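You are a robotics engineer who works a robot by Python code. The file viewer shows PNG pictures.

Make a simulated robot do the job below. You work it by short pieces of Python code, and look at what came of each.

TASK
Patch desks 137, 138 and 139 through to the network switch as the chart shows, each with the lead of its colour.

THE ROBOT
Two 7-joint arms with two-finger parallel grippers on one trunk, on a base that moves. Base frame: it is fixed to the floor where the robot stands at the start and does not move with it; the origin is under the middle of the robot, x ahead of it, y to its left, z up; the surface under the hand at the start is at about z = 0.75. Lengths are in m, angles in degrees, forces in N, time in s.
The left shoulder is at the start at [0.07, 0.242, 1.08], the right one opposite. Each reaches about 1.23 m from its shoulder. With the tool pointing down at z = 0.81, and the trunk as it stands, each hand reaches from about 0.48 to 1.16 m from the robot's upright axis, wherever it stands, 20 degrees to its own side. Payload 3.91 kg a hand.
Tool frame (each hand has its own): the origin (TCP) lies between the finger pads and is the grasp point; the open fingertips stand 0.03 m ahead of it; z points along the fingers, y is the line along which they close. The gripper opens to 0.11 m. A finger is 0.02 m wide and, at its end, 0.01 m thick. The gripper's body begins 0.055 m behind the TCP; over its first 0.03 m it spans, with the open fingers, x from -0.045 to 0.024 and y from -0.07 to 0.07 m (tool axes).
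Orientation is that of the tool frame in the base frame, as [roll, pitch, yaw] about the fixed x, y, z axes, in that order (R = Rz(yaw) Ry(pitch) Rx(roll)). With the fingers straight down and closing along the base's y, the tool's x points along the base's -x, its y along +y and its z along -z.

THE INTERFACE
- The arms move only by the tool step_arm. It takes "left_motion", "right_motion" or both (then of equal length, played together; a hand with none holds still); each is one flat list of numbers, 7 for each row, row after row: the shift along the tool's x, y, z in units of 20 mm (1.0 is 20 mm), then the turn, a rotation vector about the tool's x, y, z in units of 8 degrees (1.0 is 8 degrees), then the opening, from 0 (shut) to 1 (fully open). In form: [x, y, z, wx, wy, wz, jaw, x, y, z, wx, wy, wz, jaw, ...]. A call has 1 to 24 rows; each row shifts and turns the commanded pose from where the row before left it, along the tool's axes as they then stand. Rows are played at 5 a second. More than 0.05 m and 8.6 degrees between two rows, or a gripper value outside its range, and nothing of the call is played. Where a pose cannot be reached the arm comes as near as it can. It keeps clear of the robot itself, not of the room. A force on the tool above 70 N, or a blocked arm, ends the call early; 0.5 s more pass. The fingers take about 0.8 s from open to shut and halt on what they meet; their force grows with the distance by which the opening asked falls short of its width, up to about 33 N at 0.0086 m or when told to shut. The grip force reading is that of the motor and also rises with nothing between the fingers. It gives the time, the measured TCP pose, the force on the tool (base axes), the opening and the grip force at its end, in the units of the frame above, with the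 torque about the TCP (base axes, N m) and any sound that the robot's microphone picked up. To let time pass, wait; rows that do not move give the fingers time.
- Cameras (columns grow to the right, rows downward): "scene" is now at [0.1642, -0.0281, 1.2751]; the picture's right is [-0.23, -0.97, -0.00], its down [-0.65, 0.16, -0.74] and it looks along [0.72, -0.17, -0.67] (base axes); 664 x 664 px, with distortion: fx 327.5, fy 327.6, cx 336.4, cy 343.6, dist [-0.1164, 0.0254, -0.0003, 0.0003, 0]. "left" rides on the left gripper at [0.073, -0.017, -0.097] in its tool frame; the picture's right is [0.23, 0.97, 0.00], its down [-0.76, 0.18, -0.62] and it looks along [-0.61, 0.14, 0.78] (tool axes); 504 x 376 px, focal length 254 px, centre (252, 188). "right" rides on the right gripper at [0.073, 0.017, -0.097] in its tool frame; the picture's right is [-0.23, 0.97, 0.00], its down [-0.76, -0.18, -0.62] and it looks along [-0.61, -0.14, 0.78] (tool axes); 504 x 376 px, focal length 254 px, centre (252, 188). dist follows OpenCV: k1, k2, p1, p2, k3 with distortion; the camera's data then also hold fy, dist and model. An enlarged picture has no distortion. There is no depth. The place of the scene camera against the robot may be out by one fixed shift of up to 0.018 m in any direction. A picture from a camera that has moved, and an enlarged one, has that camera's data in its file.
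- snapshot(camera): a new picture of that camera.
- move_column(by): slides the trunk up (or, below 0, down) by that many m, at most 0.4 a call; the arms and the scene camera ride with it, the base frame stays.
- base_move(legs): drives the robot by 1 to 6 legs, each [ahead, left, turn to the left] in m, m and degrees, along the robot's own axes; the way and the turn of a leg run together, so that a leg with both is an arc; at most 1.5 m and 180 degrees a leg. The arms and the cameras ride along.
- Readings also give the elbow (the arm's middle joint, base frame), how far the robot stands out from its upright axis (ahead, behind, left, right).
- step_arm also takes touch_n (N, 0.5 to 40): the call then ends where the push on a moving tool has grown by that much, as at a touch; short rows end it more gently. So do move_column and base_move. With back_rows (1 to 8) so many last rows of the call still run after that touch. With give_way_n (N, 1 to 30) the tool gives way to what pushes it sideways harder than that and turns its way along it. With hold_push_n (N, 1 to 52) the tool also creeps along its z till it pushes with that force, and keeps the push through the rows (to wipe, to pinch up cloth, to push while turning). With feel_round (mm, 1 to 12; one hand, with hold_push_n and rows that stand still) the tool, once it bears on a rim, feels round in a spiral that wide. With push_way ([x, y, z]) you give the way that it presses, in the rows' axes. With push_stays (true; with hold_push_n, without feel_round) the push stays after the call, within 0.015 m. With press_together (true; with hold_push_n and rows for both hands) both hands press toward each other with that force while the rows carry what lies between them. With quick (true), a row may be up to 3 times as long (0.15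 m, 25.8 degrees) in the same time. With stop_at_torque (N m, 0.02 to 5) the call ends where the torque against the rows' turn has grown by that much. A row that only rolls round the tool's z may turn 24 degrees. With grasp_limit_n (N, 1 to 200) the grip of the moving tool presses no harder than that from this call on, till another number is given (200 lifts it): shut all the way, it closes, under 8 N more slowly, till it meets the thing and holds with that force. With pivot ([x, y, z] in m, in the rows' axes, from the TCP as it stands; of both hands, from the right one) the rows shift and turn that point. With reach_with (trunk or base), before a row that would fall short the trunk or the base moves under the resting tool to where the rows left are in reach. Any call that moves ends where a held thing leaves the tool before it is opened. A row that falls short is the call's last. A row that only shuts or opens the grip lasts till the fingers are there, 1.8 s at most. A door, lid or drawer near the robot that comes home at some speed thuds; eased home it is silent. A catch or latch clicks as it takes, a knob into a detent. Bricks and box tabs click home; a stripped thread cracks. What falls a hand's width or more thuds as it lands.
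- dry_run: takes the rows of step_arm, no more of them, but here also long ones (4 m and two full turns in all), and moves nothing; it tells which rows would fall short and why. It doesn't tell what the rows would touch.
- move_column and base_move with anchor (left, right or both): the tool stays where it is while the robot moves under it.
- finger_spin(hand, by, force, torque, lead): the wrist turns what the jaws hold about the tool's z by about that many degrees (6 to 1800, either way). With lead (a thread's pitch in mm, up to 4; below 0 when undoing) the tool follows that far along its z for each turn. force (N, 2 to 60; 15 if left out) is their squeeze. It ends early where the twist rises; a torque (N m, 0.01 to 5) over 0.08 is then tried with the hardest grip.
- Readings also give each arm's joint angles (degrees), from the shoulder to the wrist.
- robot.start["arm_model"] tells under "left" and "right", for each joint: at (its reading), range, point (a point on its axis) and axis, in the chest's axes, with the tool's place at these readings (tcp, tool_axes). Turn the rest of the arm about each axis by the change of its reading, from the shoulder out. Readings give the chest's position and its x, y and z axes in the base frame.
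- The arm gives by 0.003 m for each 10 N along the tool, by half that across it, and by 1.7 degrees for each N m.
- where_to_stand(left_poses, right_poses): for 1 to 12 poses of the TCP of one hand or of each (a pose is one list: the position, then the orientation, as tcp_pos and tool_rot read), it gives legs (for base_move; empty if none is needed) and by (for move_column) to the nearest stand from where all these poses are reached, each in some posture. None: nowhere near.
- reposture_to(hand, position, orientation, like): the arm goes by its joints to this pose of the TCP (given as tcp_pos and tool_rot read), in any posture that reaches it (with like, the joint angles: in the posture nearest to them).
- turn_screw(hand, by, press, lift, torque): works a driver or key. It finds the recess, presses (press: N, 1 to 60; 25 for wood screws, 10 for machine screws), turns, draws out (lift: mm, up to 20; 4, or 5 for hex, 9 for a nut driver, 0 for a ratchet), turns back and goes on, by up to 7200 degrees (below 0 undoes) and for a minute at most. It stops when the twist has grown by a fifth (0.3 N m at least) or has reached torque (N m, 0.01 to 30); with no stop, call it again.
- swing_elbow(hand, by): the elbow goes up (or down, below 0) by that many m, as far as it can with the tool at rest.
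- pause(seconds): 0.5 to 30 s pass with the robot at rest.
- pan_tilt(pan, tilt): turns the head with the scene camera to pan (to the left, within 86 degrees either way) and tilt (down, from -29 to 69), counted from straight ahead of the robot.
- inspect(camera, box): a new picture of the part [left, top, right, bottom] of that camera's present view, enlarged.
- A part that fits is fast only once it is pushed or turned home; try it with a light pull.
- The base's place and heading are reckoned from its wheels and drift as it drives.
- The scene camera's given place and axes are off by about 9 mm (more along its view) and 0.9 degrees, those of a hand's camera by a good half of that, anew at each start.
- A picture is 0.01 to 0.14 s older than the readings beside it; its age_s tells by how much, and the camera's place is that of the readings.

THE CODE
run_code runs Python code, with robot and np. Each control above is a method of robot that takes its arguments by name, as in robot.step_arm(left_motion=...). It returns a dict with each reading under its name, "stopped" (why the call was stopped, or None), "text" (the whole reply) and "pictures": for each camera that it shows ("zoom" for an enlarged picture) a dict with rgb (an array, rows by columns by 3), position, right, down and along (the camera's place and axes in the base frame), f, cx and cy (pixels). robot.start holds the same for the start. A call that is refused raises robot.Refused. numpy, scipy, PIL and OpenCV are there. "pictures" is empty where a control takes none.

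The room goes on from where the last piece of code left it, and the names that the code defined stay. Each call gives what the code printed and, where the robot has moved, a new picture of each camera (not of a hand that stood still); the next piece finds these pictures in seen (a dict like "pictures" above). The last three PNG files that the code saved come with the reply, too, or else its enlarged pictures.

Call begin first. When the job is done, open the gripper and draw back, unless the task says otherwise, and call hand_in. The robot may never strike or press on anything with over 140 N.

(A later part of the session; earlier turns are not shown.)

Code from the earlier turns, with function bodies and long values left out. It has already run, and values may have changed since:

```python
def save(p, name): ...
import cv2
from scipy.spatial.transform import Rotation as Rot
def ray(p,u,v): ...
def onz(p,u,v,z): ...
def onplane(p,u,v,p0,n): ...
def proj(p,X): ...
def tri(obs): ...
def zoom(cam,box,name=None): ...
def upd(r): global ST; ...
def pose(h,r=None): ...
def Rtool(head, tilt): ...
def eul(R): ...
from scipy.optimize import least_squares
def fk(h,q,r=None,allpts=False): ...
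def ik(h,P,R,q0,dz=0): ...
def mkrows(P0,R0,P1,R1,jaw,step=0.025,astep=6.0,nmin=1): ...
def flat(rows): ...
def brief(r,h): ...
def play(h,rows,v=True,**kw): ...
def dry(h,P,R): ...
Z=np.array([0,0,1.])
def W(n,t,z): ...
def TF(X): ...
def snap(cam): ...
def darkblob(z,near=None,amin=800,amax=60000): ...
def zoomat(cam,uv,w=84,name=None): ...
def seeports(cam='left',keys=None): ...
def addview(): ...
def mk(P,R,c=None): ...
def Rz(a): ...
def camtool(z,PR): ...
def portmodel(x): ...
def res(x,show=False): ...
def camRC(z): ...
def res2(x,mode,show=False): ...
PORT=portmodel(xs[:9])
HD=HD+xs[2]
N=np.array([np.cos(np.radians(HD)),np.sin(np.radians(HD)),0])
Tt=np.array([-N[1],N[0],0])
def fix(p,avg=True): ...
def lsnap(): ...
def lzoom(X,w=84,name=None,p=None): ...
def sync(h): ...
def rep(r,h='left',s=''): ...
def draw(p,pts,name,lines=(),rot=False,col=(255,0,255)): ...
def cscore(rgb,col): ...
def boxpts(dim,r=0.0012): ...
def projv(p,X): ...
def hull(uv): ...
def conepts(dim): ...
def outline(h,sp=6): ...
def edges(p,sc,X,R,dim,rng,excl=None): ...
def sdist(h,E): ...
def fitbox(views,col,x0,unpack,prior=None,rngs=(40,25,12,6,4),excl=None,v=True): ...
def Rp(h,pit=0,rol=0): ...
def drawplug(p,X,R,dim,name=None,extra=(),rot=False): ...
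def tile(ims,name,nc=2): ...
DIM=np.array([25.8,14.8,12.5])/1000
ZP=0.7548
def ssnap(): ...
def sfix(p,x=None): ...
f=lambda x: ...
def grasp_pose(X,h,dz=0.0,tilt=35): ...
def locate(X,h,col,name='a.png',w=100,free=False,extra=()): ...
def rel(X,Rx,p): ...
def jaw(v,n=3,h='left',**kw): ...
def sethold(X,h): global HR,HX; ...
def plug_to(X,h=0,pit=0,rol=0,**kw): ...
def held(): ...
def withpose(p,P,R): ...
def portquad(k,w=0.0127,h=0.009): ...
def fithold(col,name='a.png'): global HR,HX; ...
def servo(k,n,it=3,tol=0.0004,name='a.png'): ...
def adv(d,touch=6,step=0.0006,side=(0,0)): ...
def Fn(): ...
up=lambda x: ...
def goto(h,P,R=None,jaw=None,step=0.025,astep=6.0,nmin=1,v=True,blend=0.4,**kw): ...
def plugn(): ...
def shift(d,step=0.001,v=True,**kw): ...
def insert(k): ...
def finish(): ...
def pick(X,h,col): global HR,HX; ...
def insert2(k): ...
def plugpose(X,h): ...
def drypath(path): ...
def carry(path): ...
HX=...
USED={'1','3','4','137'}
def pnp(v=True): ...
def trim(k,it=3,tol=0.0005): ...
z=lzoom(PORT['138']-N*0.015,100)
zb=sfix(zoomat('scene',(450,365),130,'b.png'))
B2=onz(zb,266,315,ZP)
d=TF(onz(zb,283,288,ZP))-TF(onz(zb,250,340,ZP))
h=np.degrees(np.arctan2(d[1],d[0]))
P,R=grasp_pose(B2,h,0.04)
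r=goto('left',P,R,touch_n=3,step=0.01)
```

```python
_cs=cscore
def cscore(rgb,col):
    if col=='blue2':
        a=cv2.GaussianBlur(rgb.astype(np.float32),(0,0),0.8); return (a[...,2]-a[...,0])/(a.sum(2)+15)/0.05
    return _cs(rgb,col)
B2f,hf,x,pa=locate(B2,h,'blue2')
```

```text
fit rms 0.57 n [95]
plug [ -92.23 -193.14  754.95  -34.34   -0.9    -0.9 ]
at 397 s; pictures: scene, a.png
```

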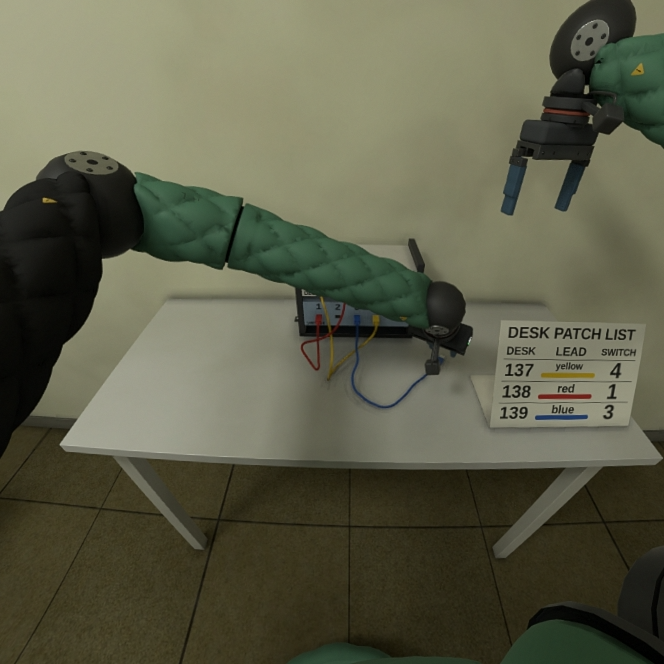

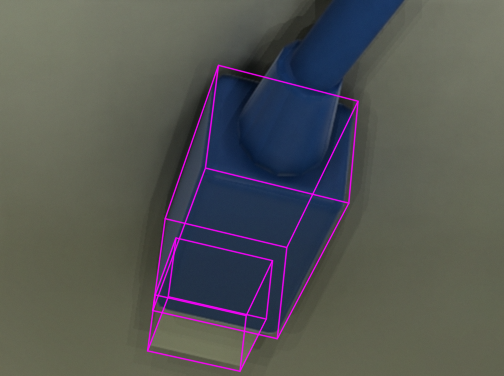

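```python
B2,h=B2f,hf
ok=pick(B2,h,'blue'); print(ok)
path=[(-0.10,-0.18,0.83,h),(-0.115,-0.11,0.90,-15),(-0.07,-0.0282,0.9014,0)]
if ok and carry(path):
    upd(robot.pause(seconds=0.6)); hx,hr=fithold('blue','b.png'); print(hx); HX=hx
    servo('139',-0.031,it=1)
    trim('139'); servo('139',-0.031,it=0)
```

```text
t=398.4 left TF=[-0.1067 -0.1841  0.7893] err(n,t,z)mm=[-1.2  0.  -0.1] ea=[-0.2 -0.1  0.3] F(n,t,z)=[ 0.  -0.3 -0.7] w=0.0295 g=0.2 q=[ 100   -9 -113   96 -119   46 -110] stop=None
t=399.5 left TF=[-0.1056 -0.1835  0.7818] err(n,t,z)mm=[-0.1  0.6  0.4] ea=[ 0.  -0.  -0.1] F(n,t,z)=[-0.4 -0.4 -0.5] w=0.0295 g=0.0 q=[ 100   -9 -114   96 -120   45 -110] stop=None
t=400.3 left TF=[-0.1043 -0.1839  0.7818]  F(n,t,z)=[-0.5 -0.1 -0.1] w=0.0196 g=0.1 q=[ 100   -9 -114   96 -119   45 -110] stop=None
t=401.7 left TF=[-0.1049 -0.1838  0.7821]  F(n,t,z)=[0.6 1.4 2.6] w=0.014 g=32.5 q=[ 100   -9 -114   96 -119   45 -110] stop=None
hold [ 0.0024 -0.0009  0.0311]
True
t=405.3 left TF=[-0.1118 -0.1704  0.8573] err(n,t,z)mm=[ 0.8 -0.1  0.4] ea=[ 0.  -0.1  0.1] F(n,t,z)=[ 0.3 -0.1 -0.2] w=0.0139 g=32.8 q=[ 105   -6 -110  100 -113   47 -113] stop=None
t=409.5 left TF=[-0.1307 -0.1047  0.926 ] err(n,t,z)mm=[-0.6  0.3 -0.9] ea=[ 0.1  0.1 -0.3] F(n,t,z)=[0.2 0.3 0.1] w=0.0139 g=33.2 q=[ 111   -1 -107  107 -112   59  -95] stop=None
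t=413.6 left TF=[-0.0857 -0.0281  0.9285] err(n,t,z)mm=[ 0.2 -0.8  0.2] ea=[0.2 0.1 0.1] F(n,t,z)=[-0.5  0.2  0.5] w=0.0139 g=32.9 q=[ 112    2 -110  105 -111   64  -88] stop=None
fit rms 0.97 n [35]
hold corr [ 0.26 -0.08 -0.01  0.01 -0.03  0.01]
[ 0.0022 -0.001   0.0313]
pnp [('2', 1.02), ('5', 1.04), ('140', 1.03)] [-0.85  0.36  0.22  0.04  0.04  0.01] max res 0.3
 plug err mm [39.09  0.26 -0.81] deg [-0.16 -0.22 -0.03]
pnp [('2', 1.04), ('5', 1.05), ('140', 1.05)] [ 0.74 -1.3  -0.38 -0.07 -0.05 -0.03] max res 0.3
 plug err mm [-0.54  0.19 -0.09] deg [-0.22  0.18  0.03]
pnp [('2', 1.04), ('5', 1.05), ('140', 1.05)] [ 0.74 -1.31 -0.38 -0.07 -0.05 -0.03] max res 0.3
  off mm [30.46  0.19 -0.09]
pnp [('2', 1.04), ('5', 1.05), ('140', 1.05)] [ 0.73 -1.3  -0.38 -0.07 -0.05 -0.03] max res 0.3
 plug err mm [-0.53  0.19 -0.1 ] deg [-0.22  0.19  0.03]
at 417 s; pictures: scene, left, b.png, a.png
```

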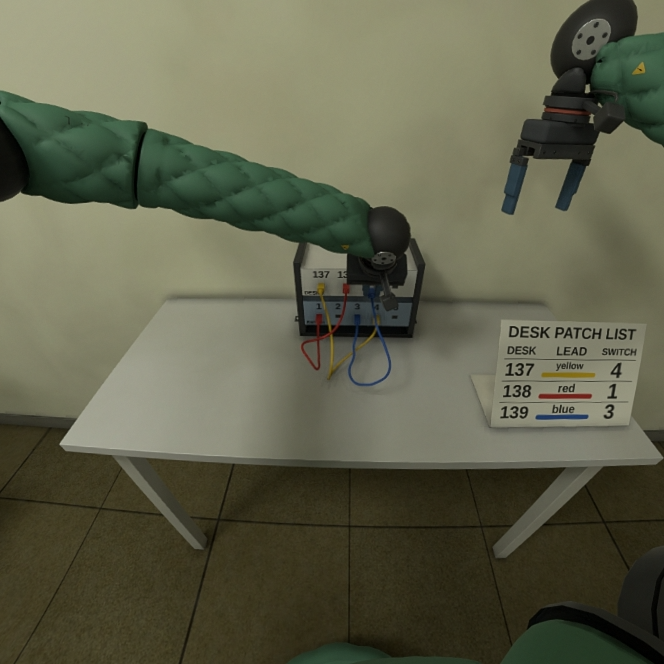

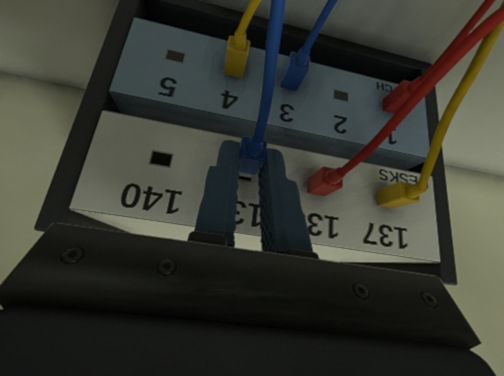

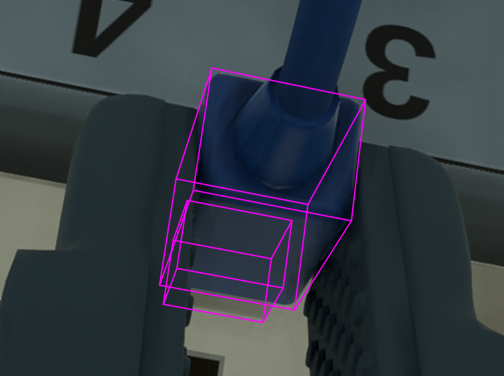

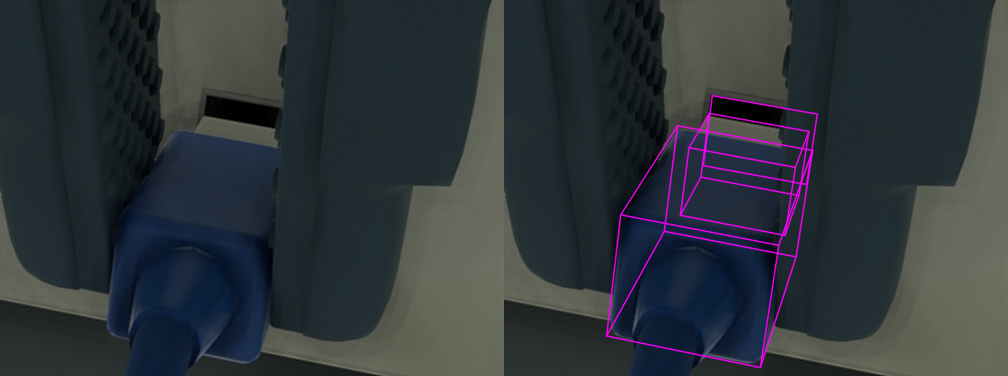

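```python
print(insert('139'))
```

```text
t=420.0 plug=[-23.2 -27.6 901.6] F=[-4.1  1.4 -0.4] w=0.0139
rim?
False
at 420 s; pictures: scene, left
```

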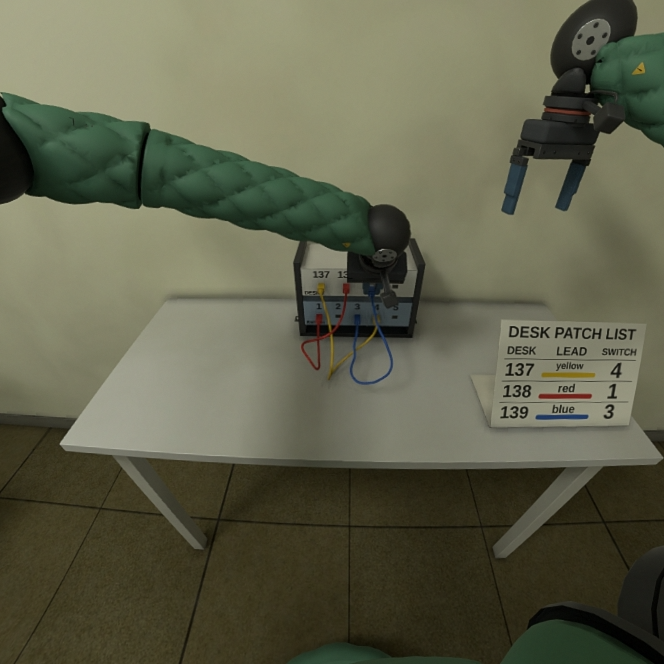

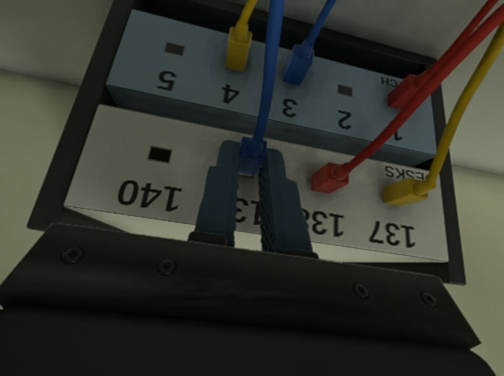

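```python
Pn,Rn=pnp(); e=PORT['139']-(Pn+Rn@HX); print(np.round([e@N*1e3,e@Tt*1e3,e[2]*1e3],2))
z=lzoom(PORT['139'],42); save({'rgb':z['rgb'][::-1,::-1]},'b.png')
if np.hypot(e@Tt,e[2])<0.0009 and e@N<0.0248: print(insert2('139'))
```

```text
pnp [('2', 1.02), ('5', 1.03), ('140', 1.03)] [-0.2  -0.38  0.39 -0.04  0.01  0.  ] max res 0.2
[23.63  0.43 -0.48]
t=422.0 plug=[-22.3 -28.  901.6] F=[-3.5  2.2 -1.4] w=0.0139
t=423.5 plug=[-20.5 -27.2 902.7] F=[-6.2  1.9 -1.5] w=0.0139
t=425.0 plug=[-18.3 -27.1 903. ] F=[-10.2   3.3  -0.7] w=0.0139
t=426.4 plug=[-18.  -27.2 903. ] F=[-10.9   3.1  -0.8] w=0.0139
  >> ['heard: snap']
t=428.1 plug=[-15.5 -27.4 902.3] F=[-8.7  1.3 -1.5] w=0.0139
t=429.5 plug=[-14.3 -27.5 900.8] F=[-10.1   1.6  -1.2] w=0.0139
t=431.0 plug=[-14.2 -27.5 900.8] F=[-16.3   1.9   0.8] w=0.0139
pnp [('2', 1.03), ('5', 1.03), ('140', 1.02)] [-0.17 -0.92  0.45 -0.04 -0.03  0.  ] max res 0.2
 plug err mm [ 0.66  0.43 -0.56] deg [ 0.12 -0.29 -0.06]
True
at 431 s; pictures: scene, left, b.png, a.png
```

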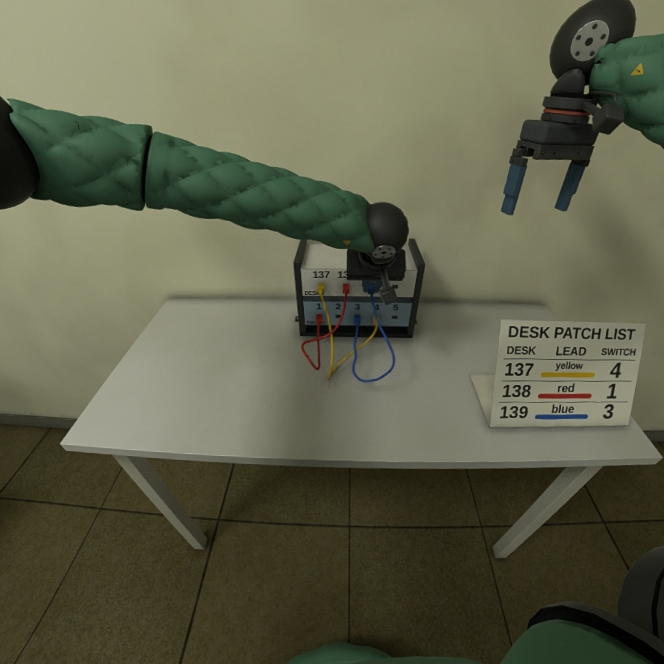

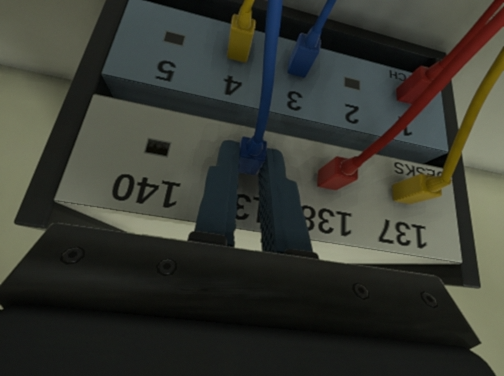

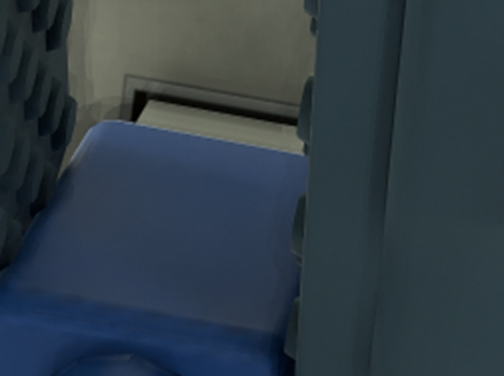

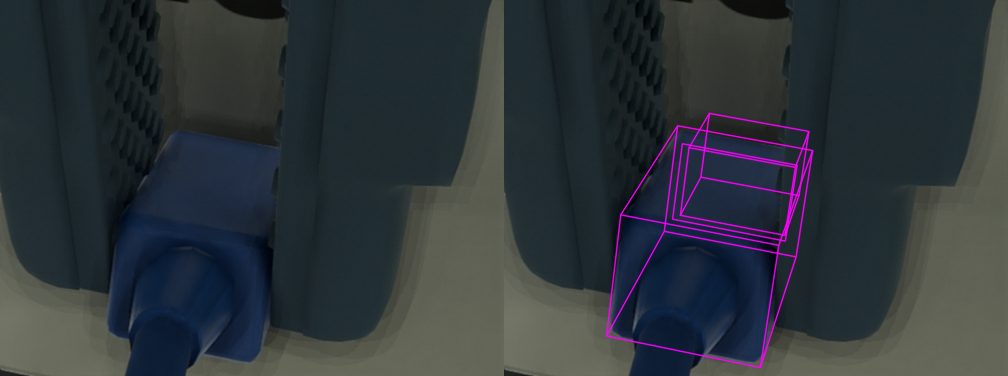

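```python
USED.add('139')
finish()
r=goto('left',W(-0.09,-0.02,1.06),Rtool(HD,25),jaw=1.0)
r=goto('left',W(0.01,0.01,1.06),Rtool(HD,0)); upd(robot.pause(seconds=1.0))
Pn,Rn=pnp(); p=lsnap(); ims=[]
for k,col in (('137','yellow'),('138','red'),('139','blue2'),('1','red'),('3','blue2'),('4','yellow')):
    z=withpose(lzoom(PORT[k]-N*0.013,50,p=p),Pn,Rn)
    up=lambda x:(PORT[k]+N*x[0]/1000+Tt*x[1]/1000+Z*x[2]/1000,Rp(*x[3:6]),DIM)
    ims.append(z['rgb'][::-1,::-1])
tile(ims,'a.png',3)
```

```text
t=432.5 plug=[-14.2 -27.6 900.7] F=[-5.   0.1  0.6] w=0.0139
t=433.5 plug=[-14.2 -27.6 900.7] F=[-2.4  1.9 -1.4] w=0.0139
t=434.6 plug=[-14.2 -27.6 900.6] F=[ 1.   2.4 -1.2] w=0.0139
t=435.7 plug=[-14.2 -27.6 900.5] F=[ 4.3  1.5 -1.3] w=0.0139
pull test True
t=437.5 plug=[-14.3 -27.5 900.8] F=[-10.7   3.8  -1.4] w=0.0139
t=438.9 plug=[-14.3 -27.6 900.6] F=[-4.8  3.3 -1.1] w=0.0139
t=440.5 left TF=[-0.0307 -0.0269  0.9273]  F(n,t,z)=[ 0.6 -0.4 -0.1] w=0.0269 g=0.1 q=[ 110    1 -110   97 -109   62  -94] stop=None
t=442.5 left TF=[-0.0499 -0.0259  0.9581] err(n,t,z)mm=[0.8 1.  0.8] ea=[-0.  -0.3  0.1] F(n,t,z)=[-0.1  0.2  0.3] w=0.0269 g=0.0 q=[ 112    2 -108  100 -108   63  -93] stop=None
t=443.9 left TF=[-0.0911 -0.0197  1.0606] err(n,t,z)mm=[-1.1  0.3  0.6] ea=[-0.4 -0.2 -0.1] F(n,t,z)=[-0.6 -0.8  0.6] w=0.1102 g=0.1 q=[ 117    5 -101  100  -90   70 -103] stop=None
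t=445.4 left TF=[0.0107 0.0095 1.0595] err(n,t,z)mm=[ 0.7 -0.5 -0.5] ea=[-0.2  0.1 -0.2] F(n,t,z)=[-0.5  0.7 -0.5] w=0.1102 g=0.0 q=[ 109   -1  -98   71  -69   88 -128] stop=None
pnp [] [0. 0. 0. 0. 0. 0.] max res None
at 446 s; pictures: scene, left, a.png
```

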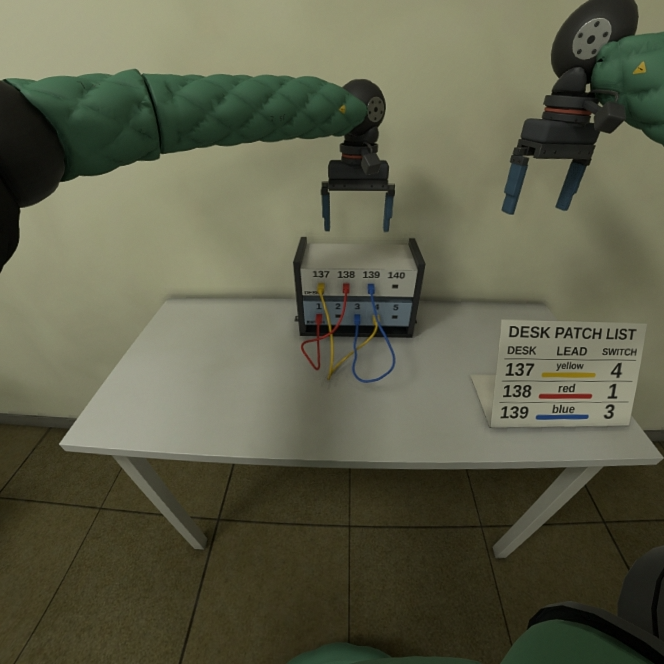

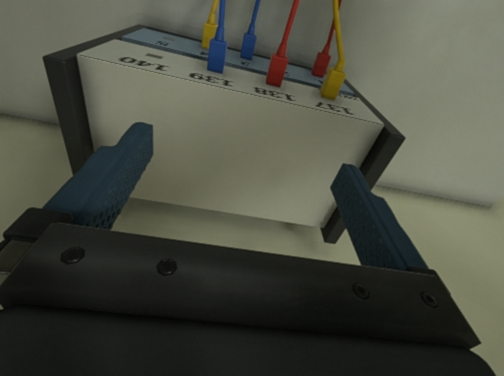

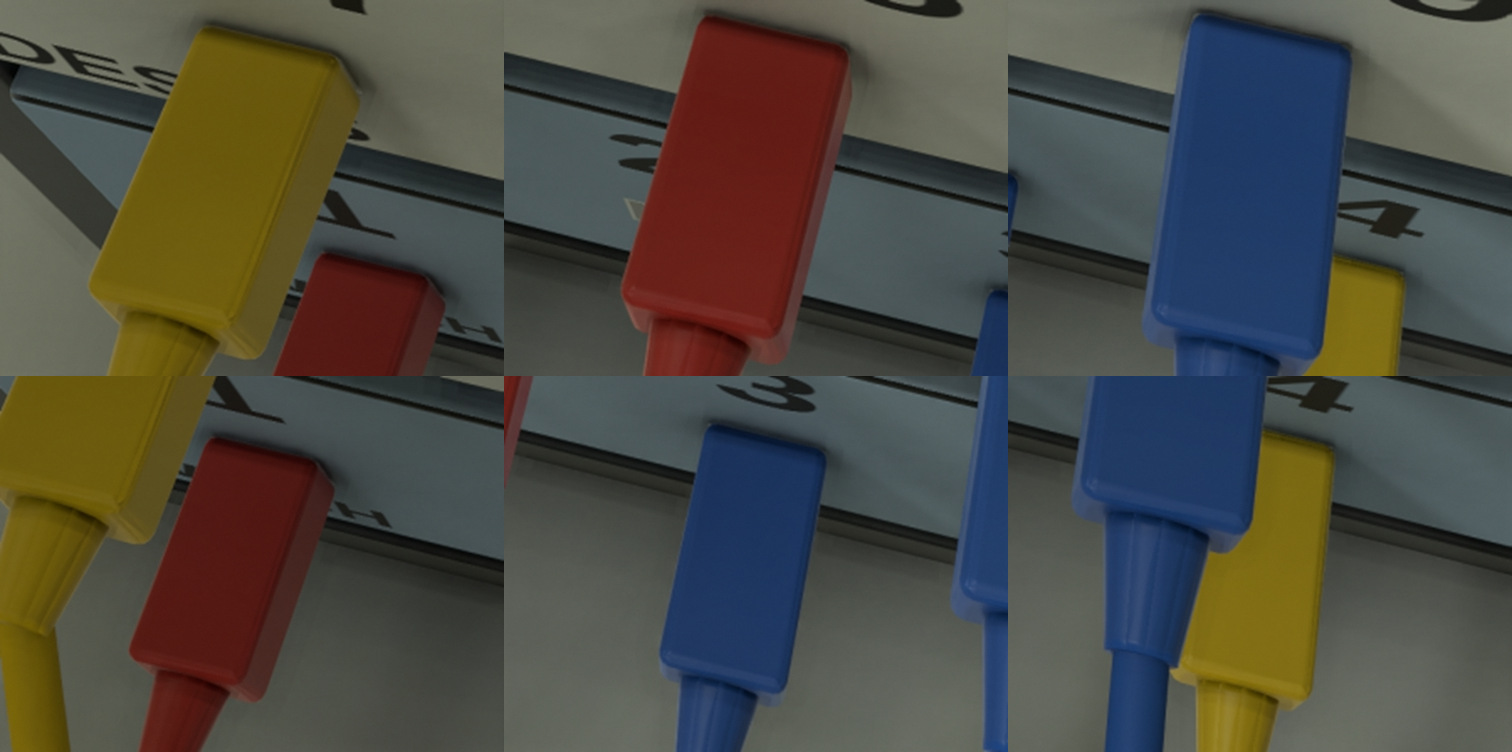

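```python
r=goto('left',W(-0.12,0.12,1.10),Rtool(HD,0))
r=goto('left',W(-0.25,0.35,1.12),Rtool(HD,0))
r=upd(robot.pause(seconds=5)); rep(r); rep(r,'right')
z=zoom('scene',[275,225,445,395],'a.png')
```

```text
t=448.4 left TF=[-0.1211  0.1188  1.098 ] err(n,t,z)mm=[-1.1 -1.2 -2. ] ea=[-0.4 -0.2 -0. ] F(n,t,z)=[-0.5 -1.2  0.5] w=0.1102 g=0.0 q=[ 114   16  -96   96  -67   88 -121] stop=None
t=451.0 left TF=[-0.2512  0.3491  1.1219] err(n,t,z)mm=[-1.2 -0.9  1.9] ea=[-0.  -0.3 -0.1] F(n,t,z)=[0.  0.  0.7] w=0.1102 g=0.0 q=[ 118   44  -97  114  -67   93 -130] stop=None
t=456.0 left TF=[-0.251   0.3487  1.1218]  F(n,t,z)=[-0.   0.3 -0.1] w=0.1102 g=0.0 q=[ 118   44  -97  114  -67   93 -130] stop=None
t=456.0 right TF=[-0.1104 -0.2853  1.1481]  F(n,t,z)=[ 1.1 -0.6  0.4] w=0.1103 g=0.0 q=[ 108   80  -79  115  -74  114 -141] stop=None
at 456 s; pictures: scene, left, a.png
```

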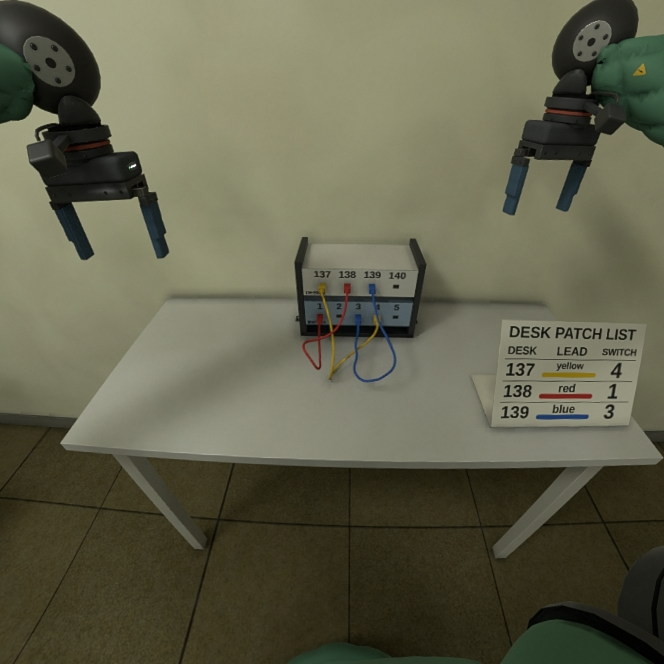

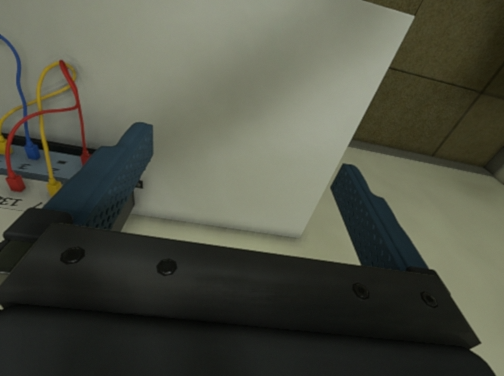

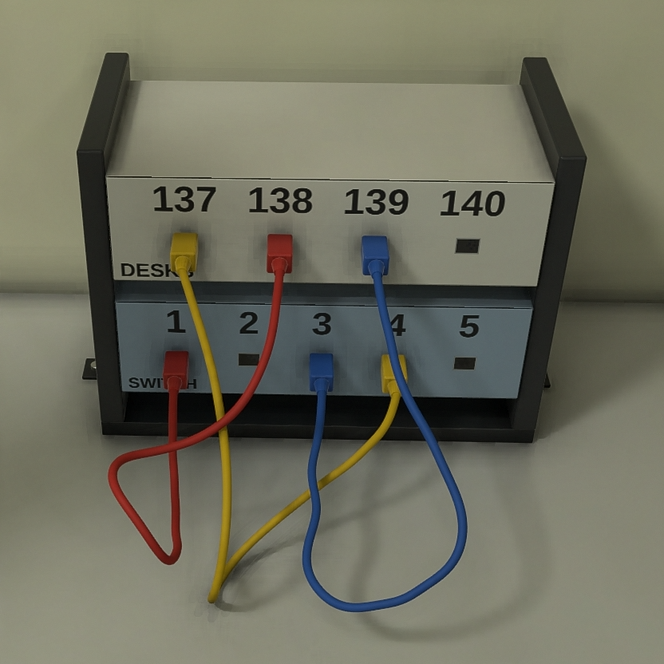

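Request:
hand_in()

```text
Handed in.
```

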